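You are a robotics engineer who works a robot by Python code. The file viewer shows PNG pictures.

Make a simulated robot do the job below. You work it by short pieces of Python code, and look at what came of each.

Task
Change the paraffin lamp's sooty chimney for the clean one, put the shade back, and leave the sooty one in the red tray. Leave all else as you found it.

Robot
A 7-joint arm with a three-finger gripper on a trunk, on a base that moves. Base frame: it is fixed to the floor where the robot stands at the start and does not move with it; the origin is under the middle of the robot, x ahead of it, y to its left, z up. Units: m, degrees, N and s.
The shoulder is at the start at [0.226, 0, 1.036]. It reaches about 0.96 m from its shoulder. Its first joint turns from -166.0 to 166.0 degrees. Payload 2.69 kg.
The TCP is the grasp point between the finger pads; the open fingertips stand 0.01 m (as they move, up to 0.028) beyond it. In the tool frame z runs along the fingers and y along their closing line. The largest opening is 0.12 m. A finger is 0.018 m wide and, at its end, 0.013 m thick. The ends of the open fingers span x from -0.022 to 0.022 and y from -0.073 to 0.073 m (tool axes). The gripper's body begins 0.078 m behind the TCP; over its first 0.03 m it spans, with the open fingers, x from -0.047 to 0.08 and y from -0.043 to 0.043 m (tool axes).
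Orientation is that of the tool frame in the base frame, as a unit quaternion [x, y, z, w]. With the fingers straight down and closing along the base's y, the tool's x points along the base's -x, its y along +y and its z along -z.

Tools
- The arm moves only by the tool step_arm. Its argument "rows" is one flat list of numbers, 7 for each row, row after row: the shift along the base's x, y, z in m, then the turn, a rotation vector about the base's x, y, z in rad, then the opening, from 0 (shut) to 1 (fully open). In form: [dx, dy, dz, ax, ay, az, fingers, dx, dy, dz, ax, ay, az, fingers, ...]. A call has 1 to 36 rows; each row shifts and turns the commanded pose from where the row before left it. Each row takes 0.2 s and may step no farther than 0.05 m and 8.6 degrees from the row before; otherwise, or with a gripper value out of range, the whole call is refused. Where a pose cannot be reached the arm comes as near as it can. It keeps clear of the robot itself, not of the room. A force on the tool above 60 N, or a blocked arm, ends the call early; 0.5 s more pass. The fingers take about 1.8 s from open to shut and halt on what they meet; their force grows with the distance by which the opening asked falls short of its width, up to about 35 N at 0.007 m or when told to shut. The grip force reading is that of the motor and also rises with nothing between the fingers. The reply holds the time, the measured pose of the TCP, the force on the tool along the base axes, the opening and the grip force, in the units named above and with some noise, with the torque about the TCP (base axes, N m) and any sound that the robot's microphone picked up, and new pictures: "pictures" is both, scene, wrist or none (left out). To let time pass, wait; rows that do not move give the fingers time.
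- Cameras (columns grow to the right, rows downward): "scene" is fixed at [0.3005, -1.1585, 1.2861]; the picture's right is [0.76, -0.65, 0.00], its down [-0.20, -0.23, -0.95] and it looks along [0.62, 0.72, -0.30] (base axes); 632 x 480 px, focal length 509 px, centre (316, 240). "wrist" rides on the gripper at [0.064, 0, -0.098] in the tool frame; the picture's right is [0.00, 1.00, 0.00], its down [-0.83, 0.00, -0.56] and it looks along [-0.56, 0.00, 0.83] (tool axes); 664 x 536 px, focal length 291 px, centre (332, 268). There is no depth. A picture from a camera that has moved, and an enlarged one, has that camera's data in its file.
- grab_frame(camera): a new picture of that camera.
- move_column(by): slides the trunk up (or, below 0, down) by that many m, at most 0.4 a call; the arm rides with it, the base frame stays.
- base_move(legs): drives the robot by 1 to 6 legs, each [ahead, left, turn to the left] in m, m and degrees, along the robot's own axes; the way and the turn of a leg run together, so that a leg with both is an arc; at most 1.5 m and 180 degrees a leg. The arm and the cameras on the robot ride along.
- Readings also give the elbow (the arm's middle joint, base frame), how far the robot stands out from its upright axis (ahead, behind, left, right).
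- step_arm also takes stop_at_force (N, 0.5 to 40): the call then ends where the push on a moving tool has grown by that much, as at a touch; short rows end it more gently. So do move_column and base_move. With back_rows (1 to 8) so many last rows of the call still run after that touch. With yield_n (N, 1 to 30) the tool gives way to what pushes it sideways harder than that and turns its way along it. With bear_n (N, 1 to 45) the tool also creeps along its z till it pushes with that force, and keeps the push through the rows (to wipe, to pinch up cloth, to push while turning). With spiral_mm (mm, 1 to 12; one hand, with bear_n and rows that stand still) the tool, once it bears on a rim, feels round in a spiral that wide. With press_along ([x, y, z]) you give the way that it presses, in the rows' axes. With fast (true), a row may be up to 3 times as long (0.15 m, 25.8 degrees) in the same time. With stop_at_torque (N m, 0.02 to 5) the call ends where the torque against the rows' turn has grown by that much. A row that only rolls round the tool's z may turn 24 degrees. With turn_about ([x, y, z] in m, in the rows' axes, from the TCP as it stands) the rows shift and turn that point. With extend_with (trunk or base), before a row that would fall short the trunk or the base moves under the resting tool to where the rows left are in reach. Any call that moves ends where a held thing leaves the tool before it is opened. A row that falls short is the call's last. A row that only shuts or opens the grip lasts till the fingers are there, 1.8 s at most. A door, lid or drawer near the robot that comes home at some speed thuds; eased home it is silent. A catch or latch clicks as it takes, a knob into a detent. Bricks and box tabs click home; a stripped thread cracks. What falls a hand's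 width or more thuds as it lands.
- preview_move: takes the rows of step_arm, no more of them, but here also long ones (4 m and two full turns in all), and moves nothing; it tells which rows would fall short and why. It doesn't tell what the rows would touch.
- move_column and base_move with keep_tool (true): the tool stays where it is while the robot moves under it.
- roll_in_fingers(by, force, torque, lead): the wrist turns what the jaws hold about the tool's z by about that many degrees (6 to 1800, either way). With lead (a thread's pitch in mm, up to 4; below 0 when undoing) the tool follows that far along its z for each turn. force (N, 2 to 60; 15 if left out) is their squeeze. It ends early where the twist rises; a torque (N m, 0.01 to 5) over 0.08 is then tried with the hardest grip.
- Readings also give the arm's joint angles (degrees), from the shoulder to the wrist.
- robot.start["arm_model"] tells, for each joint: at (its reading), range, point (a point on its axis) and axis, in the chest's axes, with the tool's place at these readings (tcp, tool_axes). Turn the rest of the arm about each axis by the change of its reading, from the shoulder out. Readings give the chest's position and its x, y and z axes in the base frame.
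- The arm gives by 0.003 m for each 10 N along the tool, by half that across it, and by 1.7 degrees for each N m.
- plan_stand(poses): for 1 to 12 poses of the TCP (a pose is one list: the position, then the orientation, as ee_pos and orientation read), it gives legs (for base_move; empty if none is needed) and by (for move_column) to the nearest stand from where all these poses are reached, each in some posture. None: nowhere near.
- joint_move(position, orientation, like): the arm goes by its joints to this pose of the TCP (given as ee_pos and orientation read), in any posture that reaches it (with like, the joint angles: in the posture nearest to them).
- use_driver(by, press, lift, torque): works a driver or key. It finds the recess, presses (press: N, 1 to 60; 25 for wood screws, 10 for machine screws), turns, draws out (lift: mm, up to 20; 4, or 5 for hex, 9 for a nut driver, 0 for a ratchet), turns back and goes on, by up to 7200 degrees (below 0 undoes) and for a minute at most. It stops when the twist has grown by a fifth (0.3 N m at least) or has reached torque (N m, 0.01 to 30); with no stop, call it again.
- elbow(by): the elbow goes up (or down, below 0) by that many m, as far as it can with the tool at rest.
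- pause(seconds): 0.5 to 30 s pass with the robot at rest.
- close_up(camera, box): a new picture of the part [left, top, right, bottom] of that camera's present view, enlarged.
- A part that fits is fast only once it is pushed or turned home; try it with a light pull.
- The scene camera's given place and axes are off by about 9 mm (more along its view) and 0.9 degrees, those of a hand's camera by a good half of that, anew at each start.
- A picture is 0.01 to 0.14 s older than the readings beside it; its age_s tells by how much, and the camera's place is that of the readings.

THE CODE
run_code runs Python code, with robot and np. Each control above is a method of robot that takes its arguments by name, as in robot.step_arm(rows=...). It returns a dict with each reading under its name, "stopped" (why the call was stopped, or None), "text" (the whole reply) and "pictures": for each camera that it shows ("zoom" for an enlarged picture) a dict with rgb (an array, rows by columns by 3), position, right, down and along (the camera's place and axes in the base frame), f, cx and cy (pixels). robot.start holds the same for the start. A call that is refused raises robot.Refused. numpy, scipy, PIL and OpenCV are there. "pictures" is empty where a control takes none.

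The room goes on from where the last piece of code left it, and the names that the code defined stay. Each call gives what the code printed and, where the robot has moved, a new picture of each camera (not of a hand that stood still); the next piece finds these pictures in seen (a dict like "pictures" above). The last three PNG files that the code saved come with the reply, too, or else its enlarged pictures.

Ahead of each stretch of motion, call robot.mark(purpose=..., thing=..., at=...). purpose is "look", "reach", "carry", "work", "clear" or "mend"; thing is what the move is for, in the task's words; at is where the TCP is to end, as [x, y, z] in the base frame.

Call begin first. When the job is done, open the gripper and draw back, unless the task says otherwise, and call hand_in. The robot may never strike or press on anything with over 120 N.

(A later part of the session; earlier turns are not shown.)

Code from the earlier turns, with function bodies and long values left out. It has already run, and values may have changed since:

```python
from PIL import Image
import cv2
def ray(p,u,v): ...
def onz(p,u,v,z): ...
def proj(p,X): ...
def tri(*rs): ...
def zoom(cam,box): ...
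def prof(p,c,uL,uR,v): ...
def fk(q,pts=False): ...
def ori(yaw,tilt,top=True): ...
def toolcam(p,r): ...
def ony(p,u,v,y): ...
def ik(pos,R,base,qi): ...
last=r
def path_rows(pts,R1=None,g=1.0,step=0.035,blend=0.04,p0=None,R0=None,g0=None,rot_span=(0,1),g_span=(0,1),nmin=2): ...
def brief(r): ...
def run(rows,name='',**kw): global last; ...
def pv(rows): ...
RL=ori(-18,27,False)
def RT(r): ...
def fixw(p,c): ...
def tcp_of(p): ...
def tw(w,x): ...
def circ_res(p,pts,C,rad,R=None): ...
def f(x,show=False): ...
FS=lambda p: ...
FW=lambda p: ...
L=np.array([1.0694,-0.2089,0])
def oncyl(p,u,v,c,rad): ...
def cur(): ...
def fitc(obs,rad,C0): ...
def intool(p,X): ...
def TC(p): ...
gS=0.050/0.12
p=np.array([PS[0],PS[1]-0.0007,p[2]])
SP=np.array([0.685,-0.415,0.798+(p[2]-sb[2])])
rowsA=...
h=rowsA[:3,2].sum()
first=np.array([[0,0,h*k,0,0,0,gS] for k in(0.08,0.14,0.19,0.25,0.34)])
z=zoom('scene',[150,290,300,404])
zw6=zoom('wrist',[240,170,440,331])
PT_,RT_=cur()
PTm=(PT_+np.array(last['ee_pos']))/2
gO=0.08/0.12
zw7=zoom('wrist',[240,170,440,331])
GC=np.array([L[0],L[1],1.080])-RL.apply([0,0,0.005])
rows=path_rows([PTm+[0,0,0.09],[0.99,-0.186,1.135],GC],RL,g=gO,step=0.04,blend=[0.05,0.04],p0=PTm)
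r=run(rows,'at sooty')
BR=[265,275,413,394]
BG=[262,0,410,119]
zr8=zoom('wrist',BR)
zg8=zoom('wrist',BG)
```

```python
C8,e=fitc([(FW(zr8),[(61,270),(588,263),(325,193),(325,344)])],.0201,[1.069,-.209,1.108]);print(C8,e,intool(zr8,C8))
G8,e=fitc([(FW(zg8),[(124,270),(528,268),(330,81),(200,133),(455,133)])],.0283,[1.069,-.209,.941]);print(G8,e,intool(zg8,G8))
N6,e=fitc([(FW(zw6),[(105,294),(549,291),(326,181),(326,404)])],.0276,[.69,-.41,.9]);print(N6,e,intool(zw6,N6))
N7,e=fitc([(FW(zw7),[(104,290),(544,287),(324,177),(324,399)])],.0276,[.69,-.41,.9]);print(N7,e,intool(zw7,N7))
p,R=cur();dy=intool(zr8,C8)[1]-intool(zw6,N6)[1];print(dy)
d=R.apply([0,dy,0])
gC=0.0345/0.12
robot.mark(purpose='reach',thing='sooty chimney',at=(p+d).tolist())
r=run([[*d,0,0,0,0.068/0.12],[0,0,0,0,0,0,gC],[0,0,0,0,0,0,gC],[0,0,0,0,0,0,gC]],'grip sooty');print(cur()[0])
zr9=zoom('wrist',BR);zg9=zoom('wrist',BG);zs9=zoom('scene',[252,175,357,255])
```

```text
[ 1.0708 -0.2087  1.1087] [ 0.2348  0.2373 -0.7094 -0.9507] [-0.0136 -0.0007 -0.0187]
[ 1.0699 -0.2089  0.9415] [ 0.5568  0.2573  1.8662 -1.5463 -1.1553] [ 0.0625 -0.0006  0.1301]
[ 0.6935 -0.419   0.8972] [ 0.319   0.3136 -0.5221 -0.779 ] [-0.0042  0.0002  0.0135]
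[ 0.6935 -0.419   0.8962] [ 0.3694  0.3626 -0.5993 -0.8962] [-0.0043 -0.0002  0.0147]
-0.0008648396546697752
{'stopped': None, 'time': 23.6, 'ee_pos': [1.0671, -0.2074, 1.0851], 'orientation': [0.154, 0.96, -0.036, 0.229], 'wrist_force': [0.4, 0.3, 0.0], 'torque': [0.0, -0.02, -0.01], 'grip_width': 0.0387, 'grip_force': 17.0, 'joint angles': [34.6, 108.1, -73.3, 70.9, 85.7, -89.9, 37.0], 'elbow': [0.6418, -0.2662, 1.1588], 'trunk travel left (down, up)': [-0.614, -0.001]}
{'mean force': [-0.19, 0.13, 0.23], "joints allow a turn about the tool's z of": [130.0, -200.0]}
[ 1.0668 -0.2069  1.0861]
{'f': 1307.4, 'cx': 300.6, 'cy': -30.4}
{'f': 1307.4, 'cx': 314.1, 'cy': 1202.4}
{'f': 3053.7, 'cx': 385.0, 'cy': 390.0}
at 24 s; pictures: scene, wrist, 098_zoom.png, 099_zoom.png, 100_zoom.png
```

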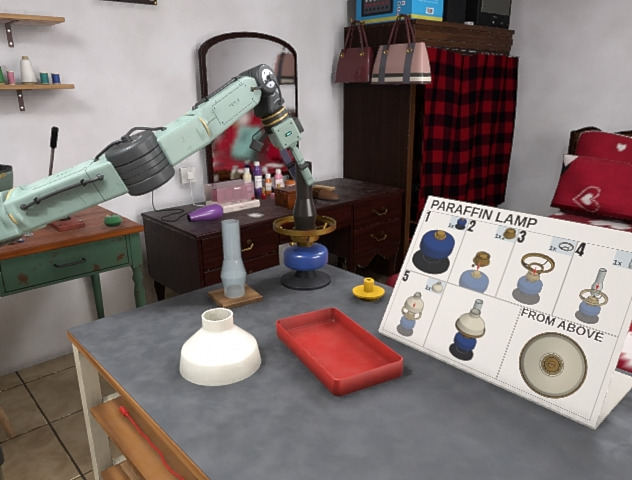

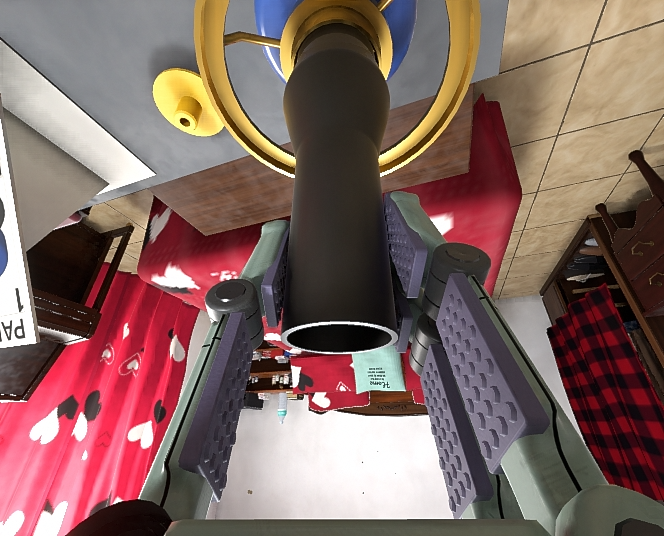

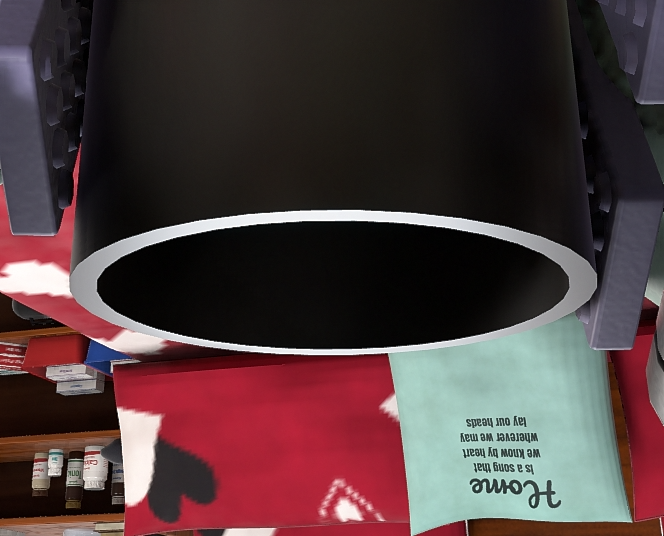

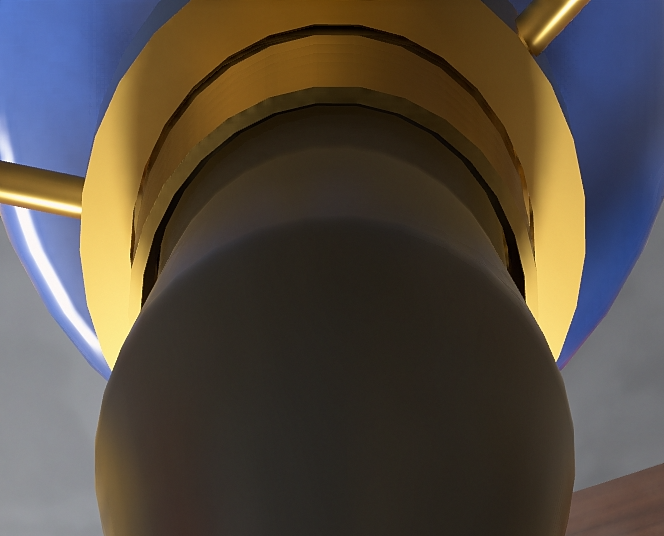

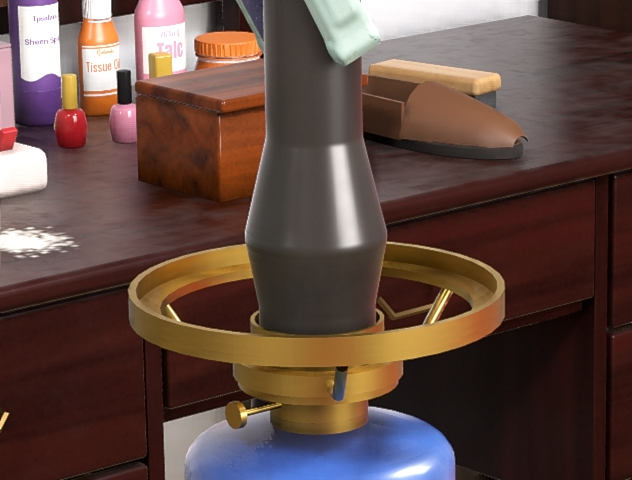

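```python
PC,RC=cur();PCm=(PC+np.array(last['ee_pos']))/2
robot.mark(purpose='carry',thing='sooty chimney',at=(PCm+[0,0,0.04]).tolist())
r=run([[0,0,0.005,0,0,0,gC]]*8,'lift sooty',stop_at_force=8);print(cur()[0])
zr10=zoom('wrist',BR);zg10=zoom('wrist',BG);zs10=zoom('scene',[252,175,357,255])
```

```text
{'stopped': None, 'time': 26.2, 'ee_pos': [1.0675, -0.2092, 1.1233], 'orientation': [0.154, 0.96, -0.036, 0.229], 'wrist_force': [0.4, 0.6, -1.4], 'torque': [0.04, 0.01, 0.0], 'grip_width': 0.0387, 'grip_force': 16.8, 'joint angles': [32.2, 110.8, -71.3, 65.2, 86.3, -92.9, 34.0], 'elbow': [0.6478, -0.2536, 1.1768], 'trunk travel left (down, up)': [-0.614, -0.001]}
{"joints allow a turn about the tool's z of": [140.0, -200.0]}
[ 1.0678 -0.2081  1.1238]
{'f': 1307.4, 'cx': 300.6, 'cy': -30.4}
{'f': 1307.4, 'cx': 314.1, 'cy': 1202.4}
{'f': 3053.7, 'cx': 385.0, 'cy': 390.0}
at 26 s; pictures: scene, wrist, 105_zoom.png, 106_zoom.png, 107_zoom.png
```

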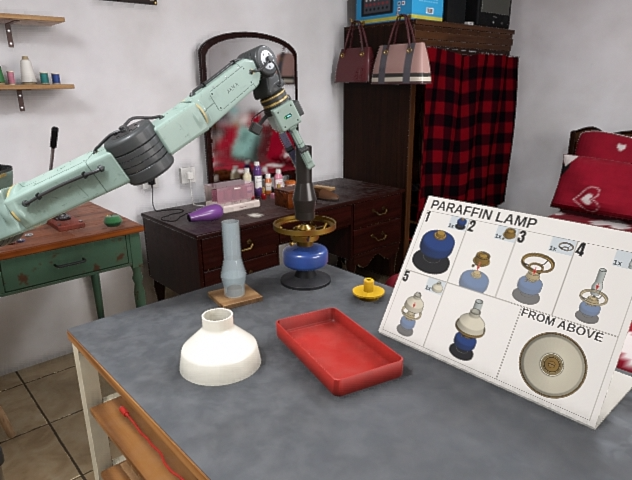

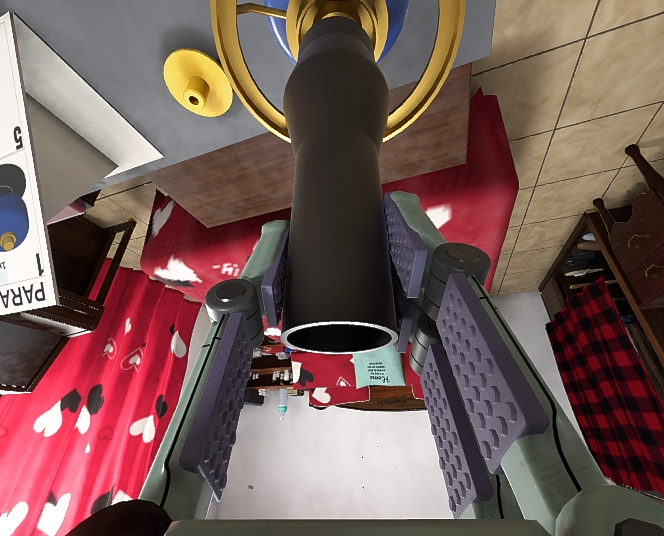

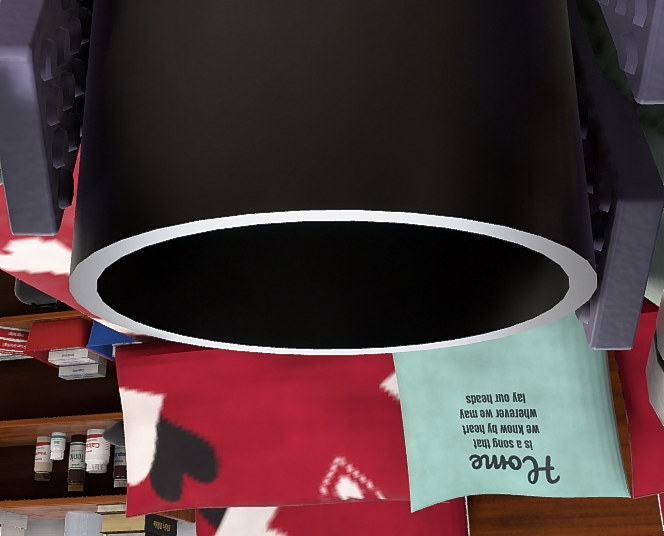

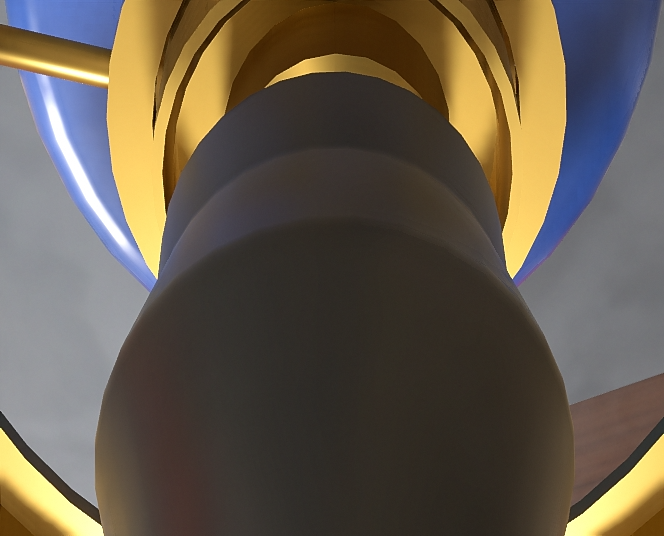

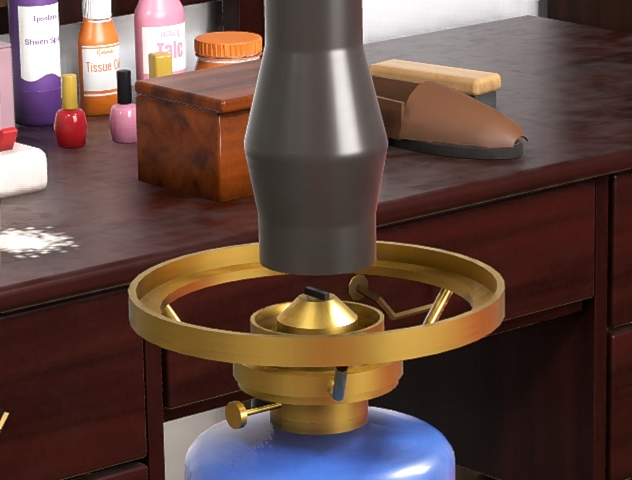

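```python
PH,RH=cur();PHm=(PH+np.array(last['ee_pos']))/2
cb=oncyl(FS(zs10),318,275,L,.0245);print(cb);dC=PHm[2]-cb[2]
TP=np.array([0.878,-0.50,0.801+dC]);print(TP)
robot.mark(purpose='carry',thing='sooty chimney',at=TP.tolist())
rows=path_rows([PHm+[0,0,0.025],[0.995,-0.32,PHm[2]+0.025],[TP[0],TP[1],1.07],TP+[0,0,0.014]],g=gC,step=0.036,blend=[0.02,0.05,0.06],p0=PHm)
r=run(rows,'carry sooty')
if not r['stopped']:
    r=run([[0,0,-0.003,0,0,0,gC]]*8,'set sooty',stop_at_force=3);print(cur()[0])
z=zoom('scene',[260,240,420,400]);zr11=zoom('wrist',BR)
zc2=zoom('scene',[190,205,280,320])
```

```text
[ 1.054  -0.228   0.9667]
[ 0.878  -0.5     0.9578]
{'stopped': None, 'time': 30.4, 'ee_pos': [0.877, -0.4998, 0.9729], 'orientation': [0.154, 0.96, -0.036, 0.229], 'wrist_force': [-0.4, 0.0, -0.2], 'torque': [0.01, 0.01, -0.01], 'grip_width': 0.0387, 'grip_force': 17.0, 'joint angles': [70.7, 91.4, -69.8, 80.1, 84.2, -83.6, 7.7], 'elbow': [0.4467, -0.3686, 1.0585], 'trunk travel left (down, up)': [-0.614, -0.001]}
{"joints allow a turn about the tool's z of": [160.0, -180.0]}
{'stopped': "stopped in row 7: the force on the tool changed by as much as was asked; the commanded pose now lies on the row's line, as far along as the tool got", 'time': 32.3, 'ee_pos': [0.877, -0.4999, 0.9597], 'orientation': [0.154, 0.961, -0.036, 0.228], 'wrist_force': [-0.9, -0.1, -1.4], 'torque': [0.05, -0.02, 0.0], 'grip_width': 0.0387, 'grip_force': 17.3, 'joint angles': [70.9, 90.1, -70.2, 80.8, 83.1, -83.0, 7.8], 'elbow': [0.448, -0.3739, 1.0509], 'trunk travel left (down, up)': [-0.616, -0.003]}
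{"joints allow a turn about the tool's z of": [180.0, -180.0], 'stopped in row 7': "the force on the tool changed by as much as was asked; the commanded pose now lies on the row's line, as far along as the tool got"}
[ 0.8789 -0.4985  0.9598]
{'f': 1526.8, 'cx': 244.0, 'cy': 0.0}
{'f': 1307.4, 'cx': 300.6, 'cy': -30.4}
{'f': 2124.3, 'cx': 654.1, 'cy': 146.1}
at 32 s; pictures: scene, wrist, 115_zoom.png, 116_zoom.png, 117_zoom.png
```

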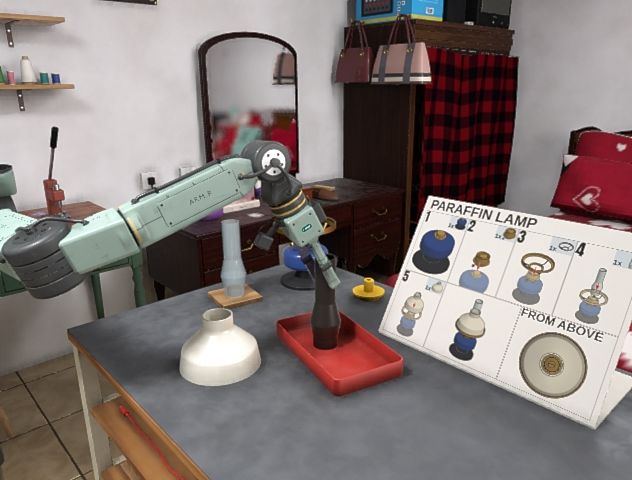

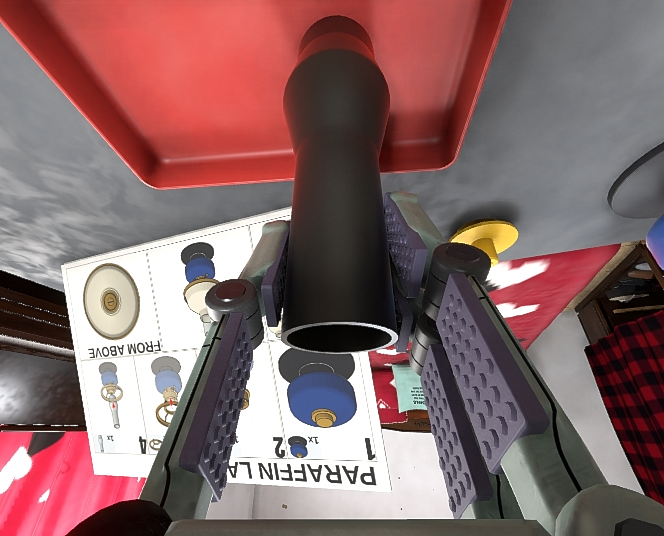

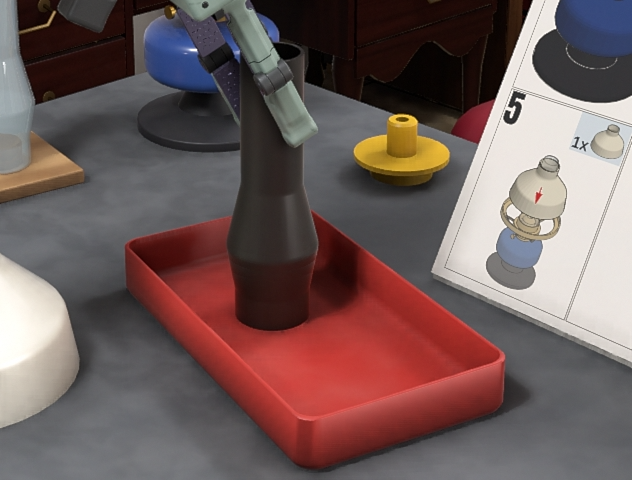

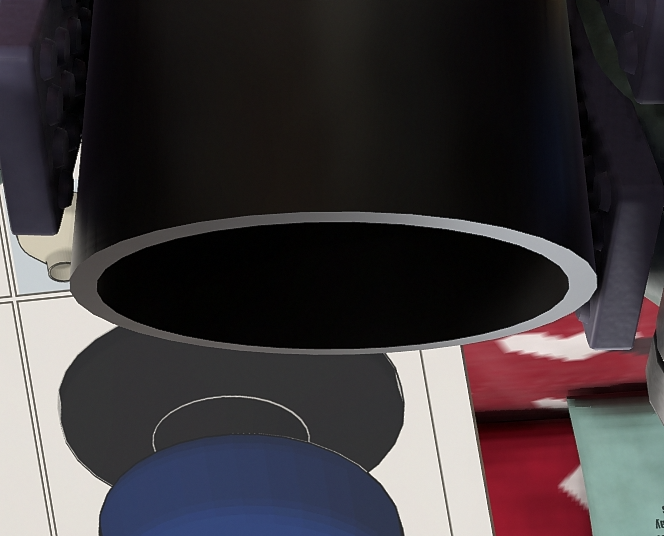

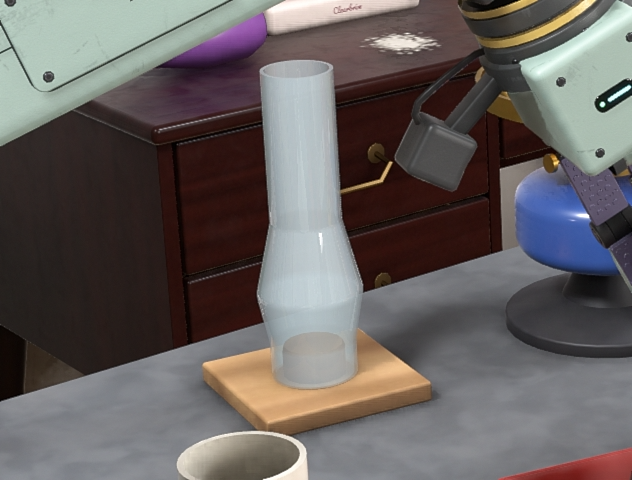

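```python
def pm(): return (cur()[0]+np.array(last['ee_pos']))/2
p=pm()
robot.mark(purpose='clear',thing='sooty chimney',at=(p+[0,0,0.08]).tolist())
r=run([[0,0,0,0,0,0,gO]],'open sooty');p=(p+pm())/2
GK=np.array([0.8695,-0.182,0.962])-RL.apply([0,0,0.005])
robot.mark(purpose='reach',thing='clean chimney',at=GK.tolist())
rows=path_rows([[p[0],p[1],1.075],[GK[0],GK[1],1.075],GK+[0,0,0.045]],RL,g=gO,step=0.036,blend=[0.05,0.04],p0=p)
r=run(rows,'over clean');print(cur()[0])
zr12=zoom('wrist',[265,140,413,259]);zg12=zoom('wrist',BG)
```

```text
{'stopped': None, 'time': 34.3, 'ee_pos': [0.8775, -0.4999, 0.9594], 'orientation': [0.155, 0.96, -0.033, 0.23], 'wrist_force': [-0.2, -0.5, 0.1], 'torque': [-0.02, -0.01, 0.0], 'grip_width': 0.08, 'grip_force': 0.0, 'joint angles': [70.9, 89.8, -70.0, 80.7, 83.1, -83.0, 7.7], 'elbow': [0.4517, -0.3733, 1.0525], 'trunk travel left (down, up)': [-0.616, -0.003]}
{'mean force': [0.03, -0.12, -0.17], "joints allow a turn about the tool's z of": [180.0, -180.0]}
{'stopped': None, 'time': 37.7, 'ee_pos': [0.8679, -0.1813, 1.0093], 'orientation': [0.155, 0.96, -0.034, 0.231], 'wrist_force': [-0.7, 0.3, -0.4], 'torque': [-0.01, 0.0, 0.01], 'grip_width': 0.08, 'grip_force': 0.0, 'joint angles': [64.1, 100.8, -66.3, 120.9, 88.9, -89.7, 57.8], 'elbow': [0.488, -0.358, 1.1182], 'trunk travel left (down, up)': [-0.616, -0.003]}
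{"joints allow a turn about the tool's z of": [110.0, -230.0]}
[ 0.8678 -0.1802  1.0089]
{'f': 1307.4, 'cx': 300.6, 'cy': 575.3}
{'f': 1307.4, 'cx': 314.1, 'cy': 1202.4}
at 38 s; pictures: scene, wrist, 125_zoom.png, 126_zoom.png
```

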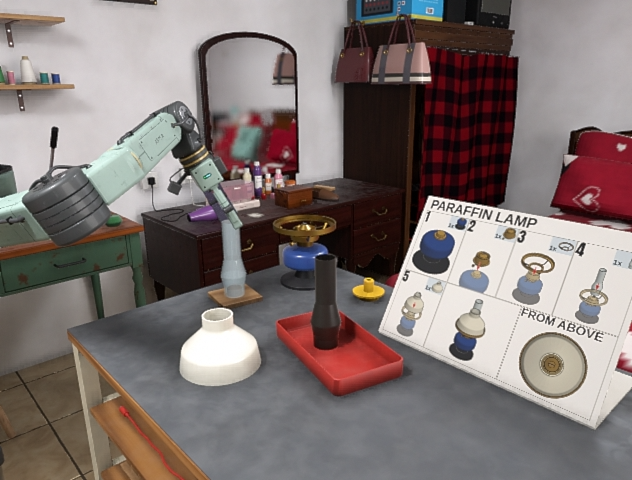

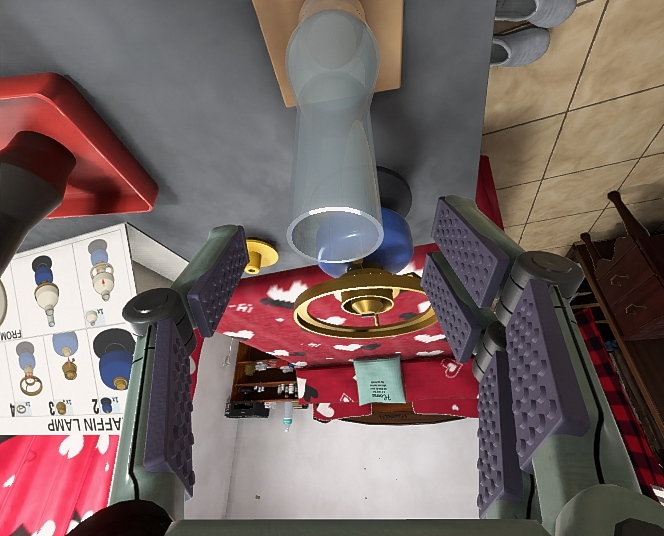

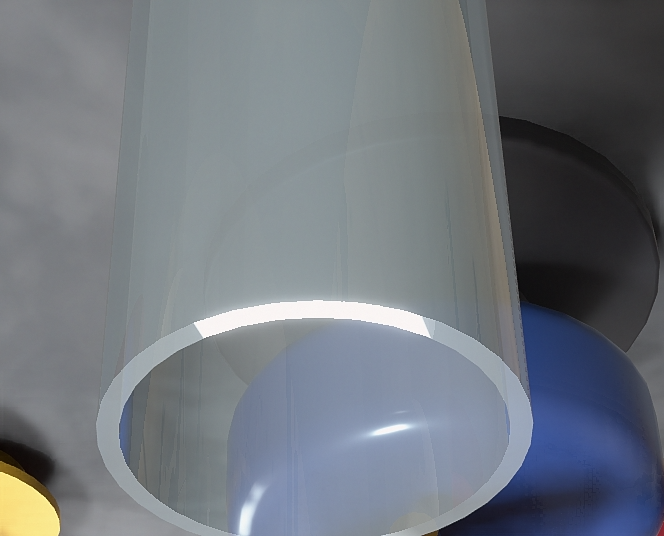

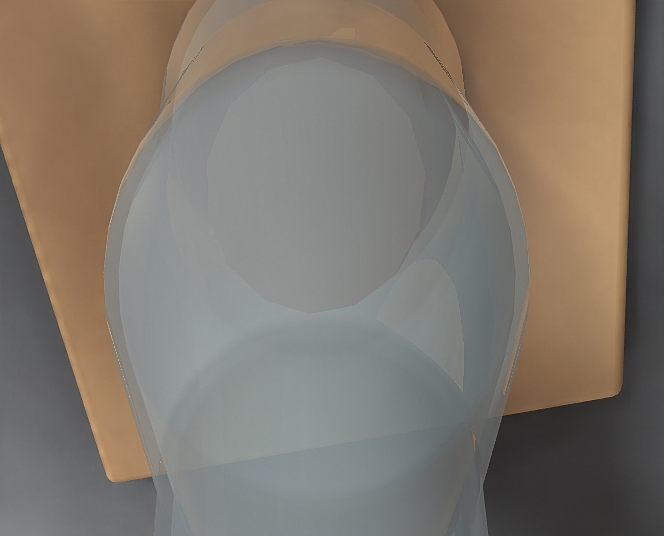

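```python
C9,e=fitc([(FW(zr9),[(69,284),(597,278),(333,209),(333,355)])],.0201,[1.069,-.209,1.108]);ref=intool(zr9,C9);print(C9,e,ref)
C12,e=fitc([(FW(zr12),[(97,430),(533,426),(315,299),(186,535),(448,535)])],.0201,[.87,-.182,.99]);now=intool(zr12,C12);print(C12,e,now)
p,R=cur();d=R.apply(now-ref);print(d)
assert np.abs(d[:2]).max()<0.006 and -0.052<d[2]<-0.035
robot.mark(purpose='reach',thing='clean chimney',at=(p+d).tolist())
rows=path_rows([p+d],g=0.056/0.12,g0=gO,step=0.015)
r=run(rows,'at clean');print(cur()[0])
zr13=zoom('wrist',BR);zg13=zoom('wrist',BG)
```

```text
[ 1.0706 -0.2082  1.1098] [ 0.2651  0.2636 -0.8152 -1.1234] [-0.0143 -0.0001 -0.0194]
[ 0.8702 -0.1821  0.991 ] [-1.6505 -2.8805  3.0983  0.3501  3.8965] [ 0.0056 -0.0011  0.0172]
[-0.0013 -0.0005 -0.0417]
{'stopped': None, 'time': 38.9, 'ee_pos': [0.8668, -0.1833, 0.9693], 'orientation': [0.155, 0.96, -0.034, 0.231], 'wrist_force': [0.0, 0.0, 0.3], 'torque': [0.02, -0.05, 0.02], 'grip_width': 0.056, 'grip_force': 0.1, 'joint angles': [65.3, 98.0, -70.8, 124.1, 84.4, -87.1, 59.1], 'elbow': [0.4818, -0.3627, 1.1007], 'trunk travel left (down, up)': [-0.616, -0.003]}
{"joints allow a turn about the tool's z of": [120.0, -230.0]}
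[ 0.8654 -0.1823  0.9694]
{'f': 1307.4, 'cx': 300.6, 'cy': -30.4}
{'f': 1307.4, 'cx': 314.1, 'cy': 1202.4}
at 39 s; pictures: scene, wrist, 131_zoom.png, 132_zoom.png
```

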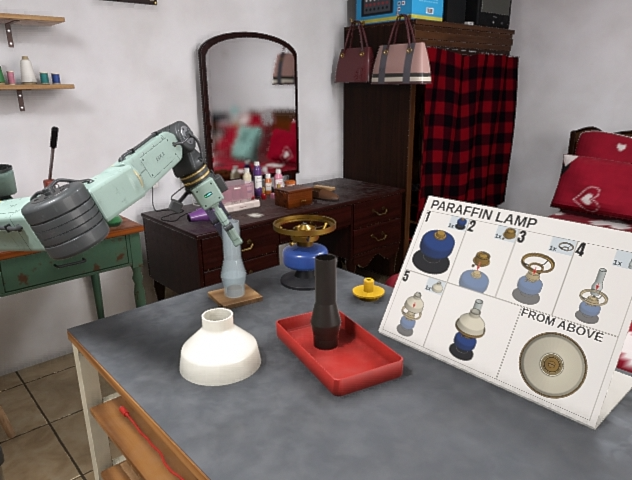

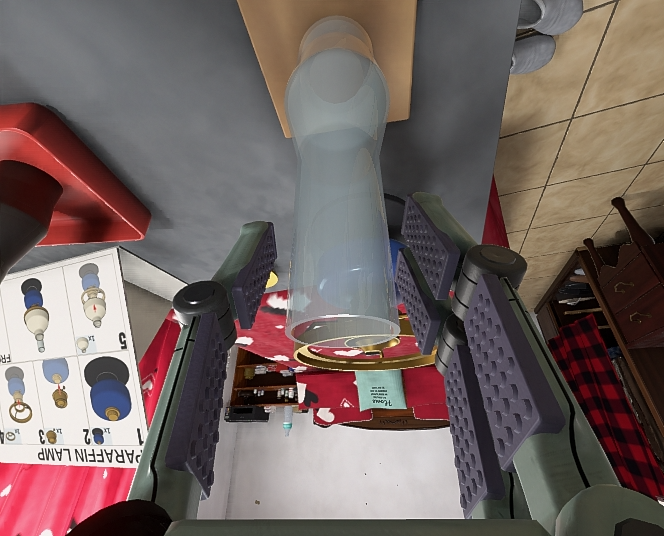

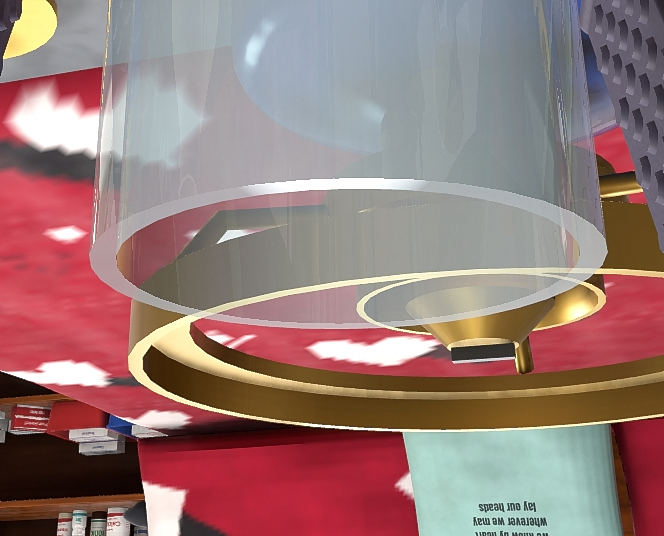

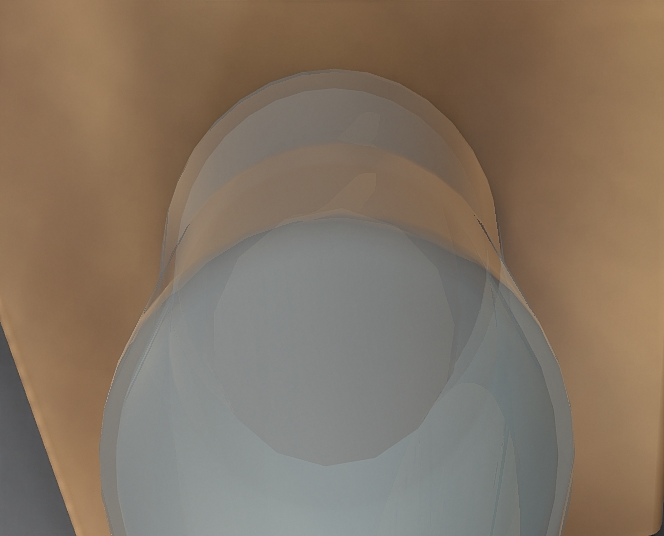

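```python
C13,e=fitc([(FW(zr13),[(90,257),(607,252),(348,178),(348,328)])],.0201,[.87,-.182,.99]);now=intool(zr13,C13);print(C13,e,now)
p,R=cur();d=R.apply(now-ref)*0.85;print(d)
assert np.abs(d).max()<0.005
robot.mark(purpose='reach',thing='clean chimney',at=(p+d).tolist())
r=run([[*d,0,0,0,0.049/0.12],[0,0,0,0,0,0,gC],[0,0,0,0,0,0,gC],[0,0,0,0,0,0,gC]],'grip clean');print(cur()[0])
zr14=zoom('wrist',BR);zg14=zoom('wrist',BG)
```

```text
[ 0.8706 -0.1828  0.9906] [ 0.4637  0.4642 -1.3121 -1.8973] [-0.0141  0.0012 -0.0166]
[ 0.0012  0.0007 -0.0022]
{'stopped': None, 'time': 40.1, 'ee_pos': [0.8664, -0.1814, 0.9675], 'orientation': [0.155, 0.96, -0.033, 0.231], 'wrist_force': [-0.8, -0.5, 0.5], 'torque': [0.02, -0.01, 0.0], 'grip_width': 0.0392, 'grip_force': 20.6, 'joint angles': [65.2, 97.8, -71.2, 124.2, 84.1, -86.9, 59.3], 'elbow': [0.4855, -0.3613, 1.0993], 'trunk travel left (down, up)': [-0.616, -0.003]}
{'mean force': [0.07, 0.09, -0.13], "joints allow a turn about the tool's z of": [120.0, -230.0]}
[ 0.8671 -0.1814  0.9669]
{'f': 1307.4, 'cx': 300.6, 'cy': -30.4}
{'f': 1307.4, 'cx': 314.1, 'cy': 1202.4}
at 40 s; pictures: scene, wrist, 137_zoom.png, 138_zoom.png
```

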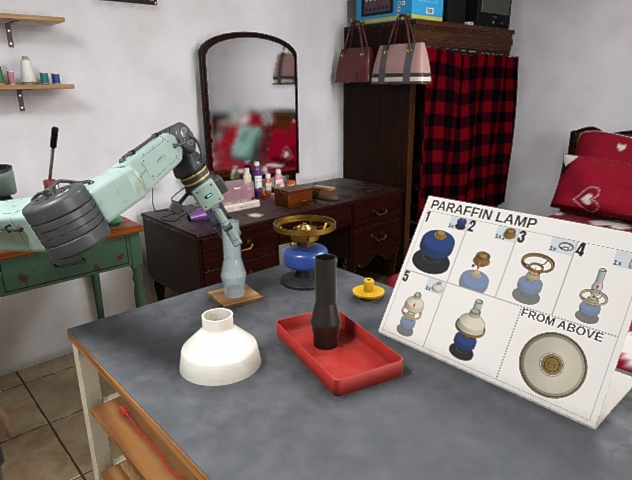

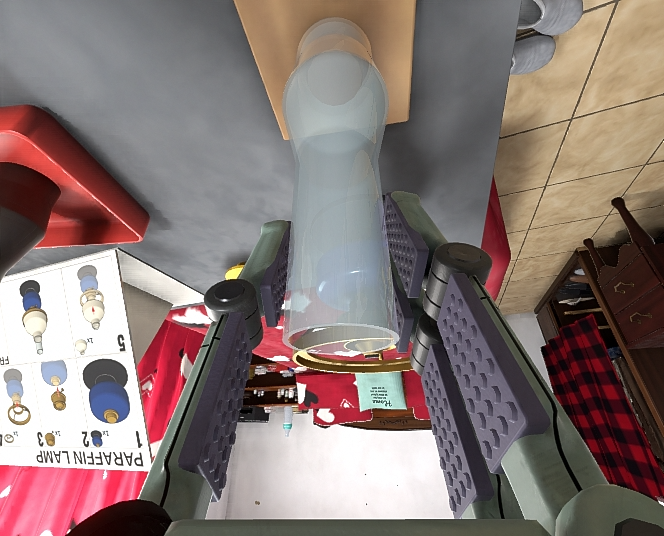

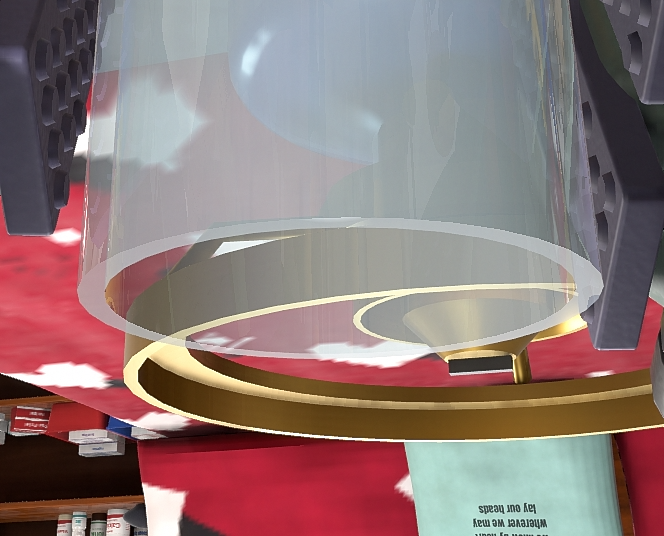

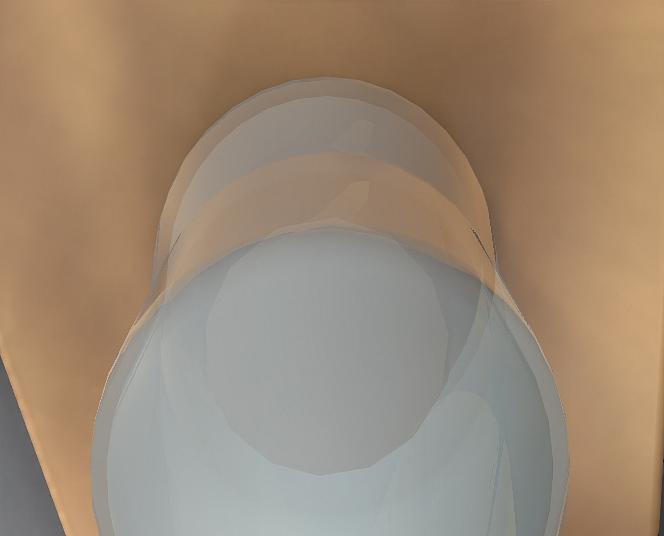

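```python
p=pm()
robot.mark(purpose='carry',thing='clean chimney',at=PCm.tolist())
rows=path_rows([[p[0],p[1],1.155],[PHm[0],PHm[1],1.155],PHm],g=gC,step=0.028,blend=[0.07,0.03],p0=p)
r=run(rows,'over burner');print(cur()[0],PHm)
zr15=zoom('wrist',BR);zg15=zoom('wrist',BG);zs15=zoom('scene',[252,175,357,255])
```

```text
{'stopped': None, 'time': 43.7, 'ee_pos': [1.0681, -0.211, 1.1217], 'orientation': [0.155, 0.96, -0.034, 0.231], 'wrist_force': [0.3, -0.2, -0.5], 'torque': [-0.03, -0.03, 0.0], 'grip_width': 0.0392, 'grip_force': 20.0, 'joint angles': [32.9, 112.0, -73.6, 65.3, 88.8, -91.0, 34.1], 'elbow': [0.646, -0.2534, 1.1799], 'trunk travel left (down, up)': [-0.616, -0.003]}
{"joints allow a turn about the tool's z of": [140.0, -200.0]}
[ 1.0669 -0.209   1.1226] [ 1.0676 -0.2087  1.1236]
{'f': 1307.4, 'cx': 300.6, 'cy': -30.4}
{'f': 1307.4, 'cx': 314.1, 'cy': 1202.4}
{'f': 3053.7, 'cx': 385.0, 'cy': 390.0}
at 44 s; pictures: scene, wrist, 143_zoom.png, 144_zoom.png, 145_zoom.png
```

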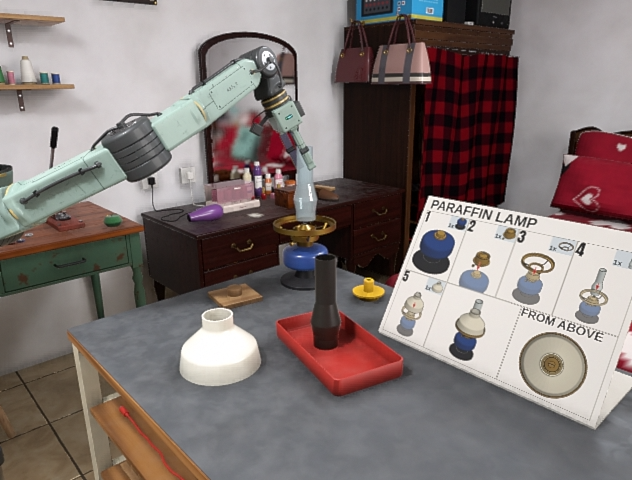

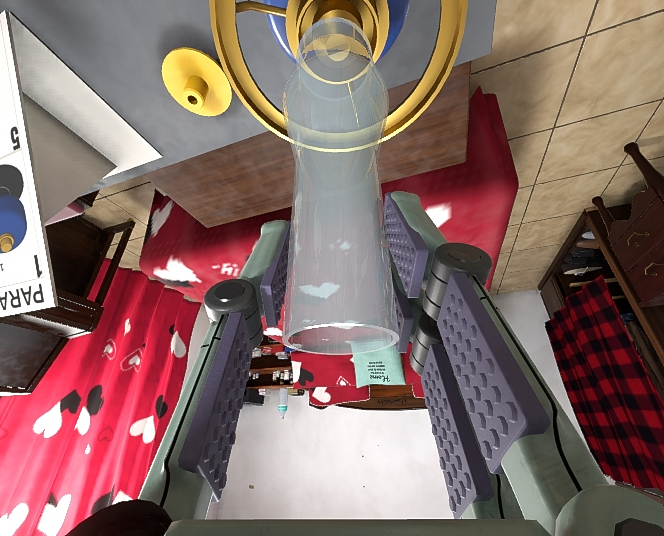

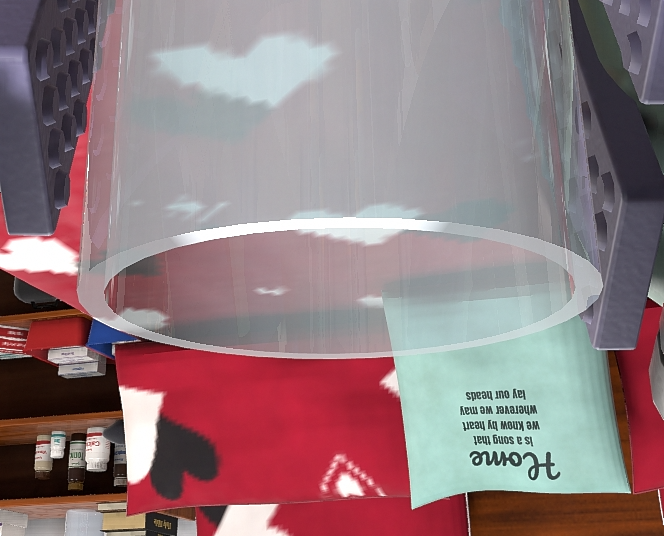

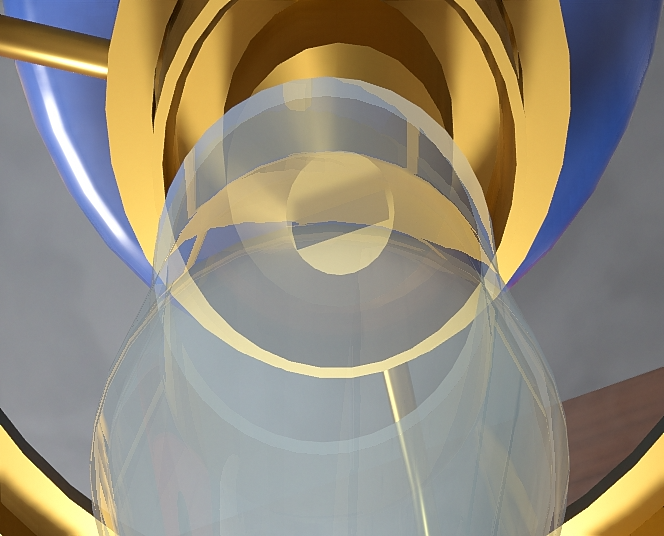

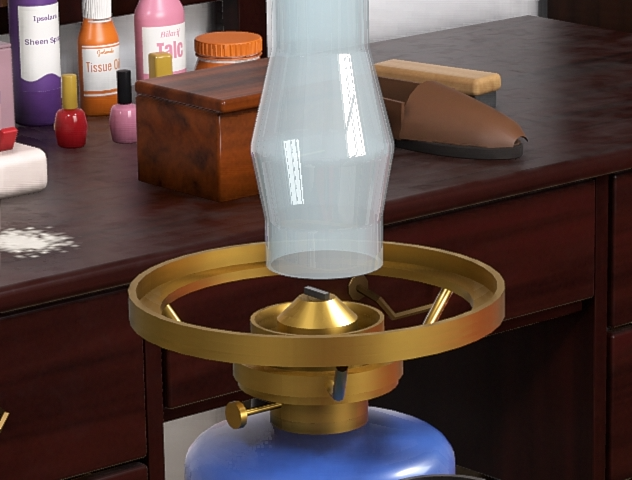

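```python
def up(p,box,k):
    l,t,r_,b=box;q=dict(p);q['rgb']=cv2.resize(np.array(p['rgb'])[t:b,l:r_],None,fx=k,fy=k,interpolation=cv2.INTER_CUBIC);q['f']=p['f']*k;q['cx']=(p['cx']-l)*k;q['cy']=(p['cy']-t)*k;return q
def draw(p,circs,fn):
    im=np.ascontiguousarray(p['rgb']).copy();a=np.linspace(0,2*np.pi,60)
    for C,rad,col in circs:
        for u,v in proj(p,np.array(C)+np.stack([np.cos(a),np.sin(a),0*a],1)*rad):cv2.circle(im,(int(u),int(v)),1,col,-1)
    Image.fromarray(im).save(fn)
B15,e=fitc([(FW(zg15),[(325,77),(157,250),(495,255),(325,454),(200,140),(450,137)]),(FS(zs15),[(266,264),(383,264),(325,279),(325,250)])],.0243,[1.07,-.21,.966]);print(B15,e)
G15,e=fitc([(FW(zg15),[(154,160),(525,155),(338,378),(215,335),(465,326)]),(FS(zs15),[(250,318),(385,318)])],.0281,[1.07,-.209,.9415]);print(G15,e)
T15,e=fitc([(FW(zr15),[(78,290),(603,284),(340,217),(340,359)])],.0201,[1.07,-.209,1.147]);print(T15,e)
print('bottom-gallery',B15-G15,'top-gallery',T15-G15,'ref top-gallery',C8-G8)
draw(FW(zg15),[(B15,.0243,(255,0,0)),(G15,.0281,(0,160,0))],'a.png')
draw(FS(up(zs15,(230,220,410,350),4)),[(B15,.0243,(255,0,0)),(G15,.0281,(0,255,0))],'b.png')
zs15t=zoom('scene',[252,135,357,215]);draw(FS(zs15t),[(T15,.0201,(255,0,0))],'c.png')
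```

```text
[ 1.0706 -0.2102  0.9648] [ 1.3593  0.6106  1.516   2.6583  1.0442  0.7676 -1.5244  3.6251 -0.4791
 -0.1465]
[ 1.0697 -0.2075  0.9414] [-0.0439  0.8326 -4.7128  3.7919  2.7032  0.628   1.8363]
[ 1.0715 -0.21    1.1465] [ 0.1377  0.1352 -0.4337 -0.5965]
bottom-gallery [ 0.0009 -0.0027  0.0234] top-gallery [ 0.0019 -0.0025  0.2051] ref top-gallery [0.0009 0.0001 0.1671]
{'f': 3053.7, 'cx': 385.0, 'cy': 630.0}
at 44 s; pictures: a.png, b.png, c.png
```

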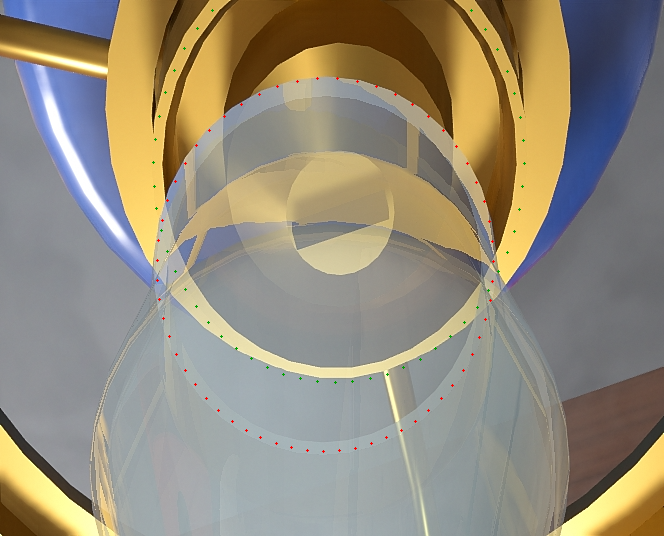

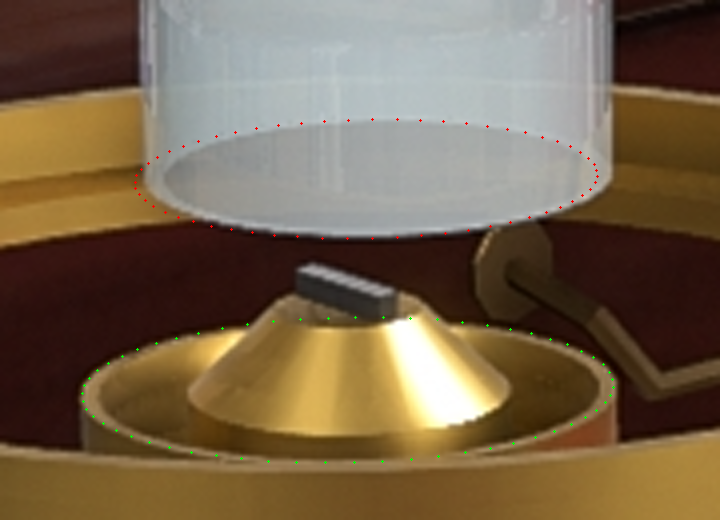

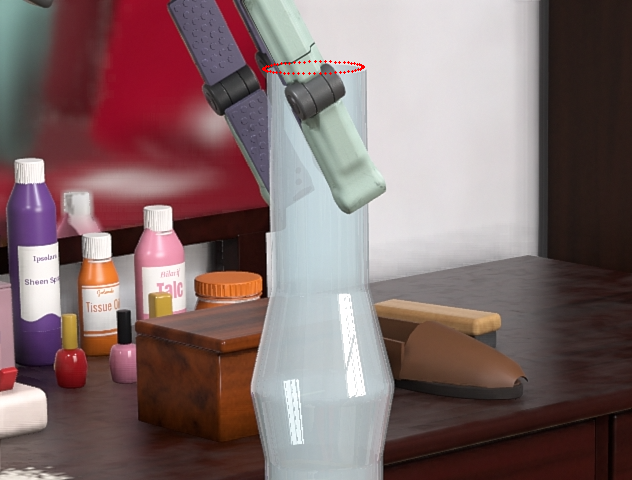

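```python
r=run([[-0.0008,0.0015,-0.005,0,0,0,gC],[-0.0008,0.0014,-0.008,0,0,0,gC],[0,0,-0.006,0,0,0,gC]],'near burner');print(cur()[0])
zg16=zoom('wrist',BG);zs16=zoom('scene',[252,175,357,255])
Image.fromarray(zg16['rgb']).save('a.png');Image.fromarray(up(zs16,(230,240,410,370),4)['rgb']).save('b.png')
```

```text
{'stopped': None, 'time': 44.6, 'ee_pos': [1.0647, -0.2066, 1.1032], 'orientation': [0.155, 0.96, -0.034, 0.23], 'wrist_force': [0.2, -0.3, -1.2], 'torque': [0.0, 0.01, 0.02], 'grip_width': 0.0392, 'grip_force': 20.3, 'joint angles': [34.3, 110.3, -73.7, 69.1, 87.8, -90.1, 36.2], 'elbow': [0.642, -0.2621, 1.1734], 'trunk travel left (down, up)': [-0.616, -0.003]}
{"joints allow a turn about the tool's z of": [130.0, -200.0]}
[ 1.0658 -0.2076  1.1028]
{'f': 1307.4, 'cx': 314.1, 'cy': 1202.4}
{'f': 3053.7, 'cx': 385.0, 'cy': 390.0}
at 45 s; pictures: scene, wrist, a.png, b.png
```

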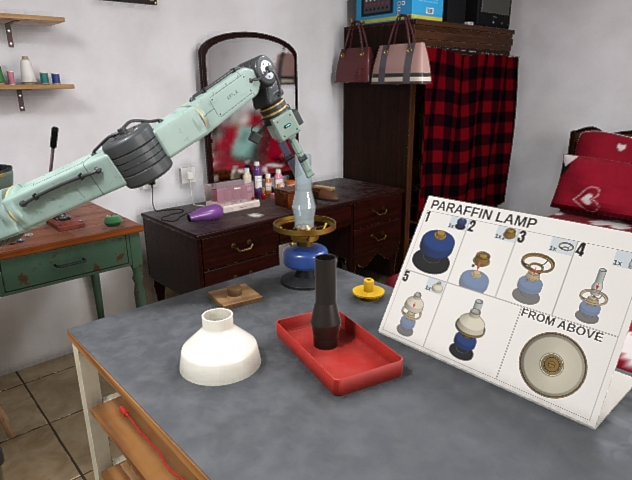

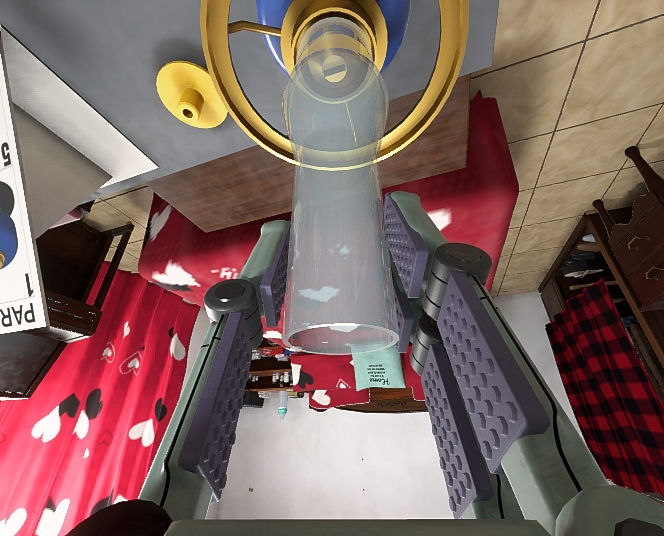

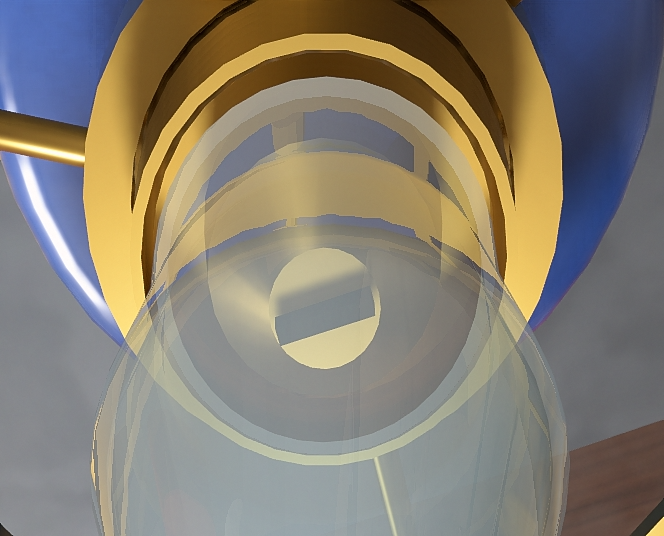

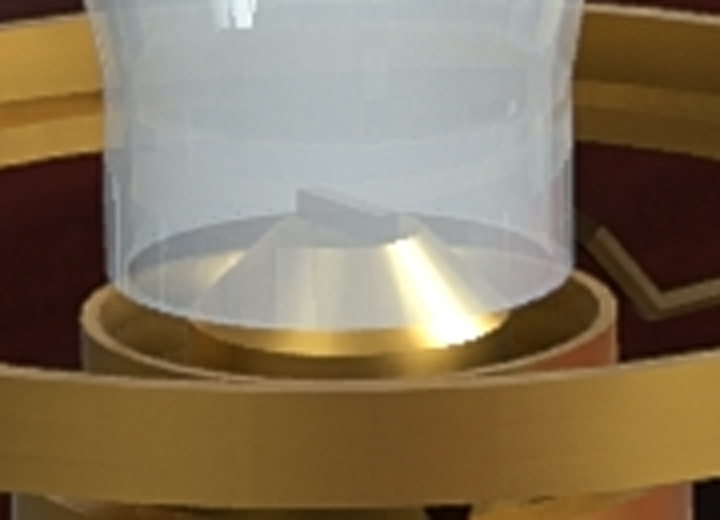

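```python
r=run([[0.0006,-0.0005,-0.002,0,0,0,gC]]+[[0,0,-0.0025,0,0,0,gC]]*9,'seat clean',stop_at_force=3);print(cur()[0],PCm)
zg17=zoom('wrist',BG);zs17=zoom('scene',[252,175,357,255]);zr17=zoom('wrist',BR)
```

```text
{'stopped': "stopped in row 10: the force on the tool changed by as much as was asked; the commanded pose now lies on the row's line, as far along as the tool got", 'time': 47.2, 'ee_pos': [1.0663, -0.2061, 1.0851], 'orientation': [0.155, 0.96, -0.034, 0.23], 'wrist_force': [-0.7, -0.4, -0.8], 'torque': [0.0, 0.03, 0.02], 'grip_width': 0.0392, 'grip_force': 20.5, 'joint angles': [34.9, 108.5, -73.9, 71.2, 86.6, -89.2, 37.3], 'elbow': [0.6417, -0.2712, 1.1592], 'trunk travel left (down, up)': [-0.615, -0.002]}
{"joints allow a turn about the tool's z of": [130.0, -210.0], 'stopped in row 10': "the force on the tool changed by as much as was asked; the commanded pose now lies on the row's line, as far along as the tool got"}
[ 1.0659 -0.2052  1.0856] [ 1.0669 -0.2072  1.0856]
{'f': 1307.4, 'cx': 314.1, 'cy': 1202.4}
{'f': 3053.7, 'cx': 385.0, 'cy': 390.0}
{'f': 1307.4, 'cx': 300.6, 'cy': -30.4}
at 47 s; pictures: scene, wrist, 157_zoom.png, 158_zoom.png, 159_zoom.png
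```

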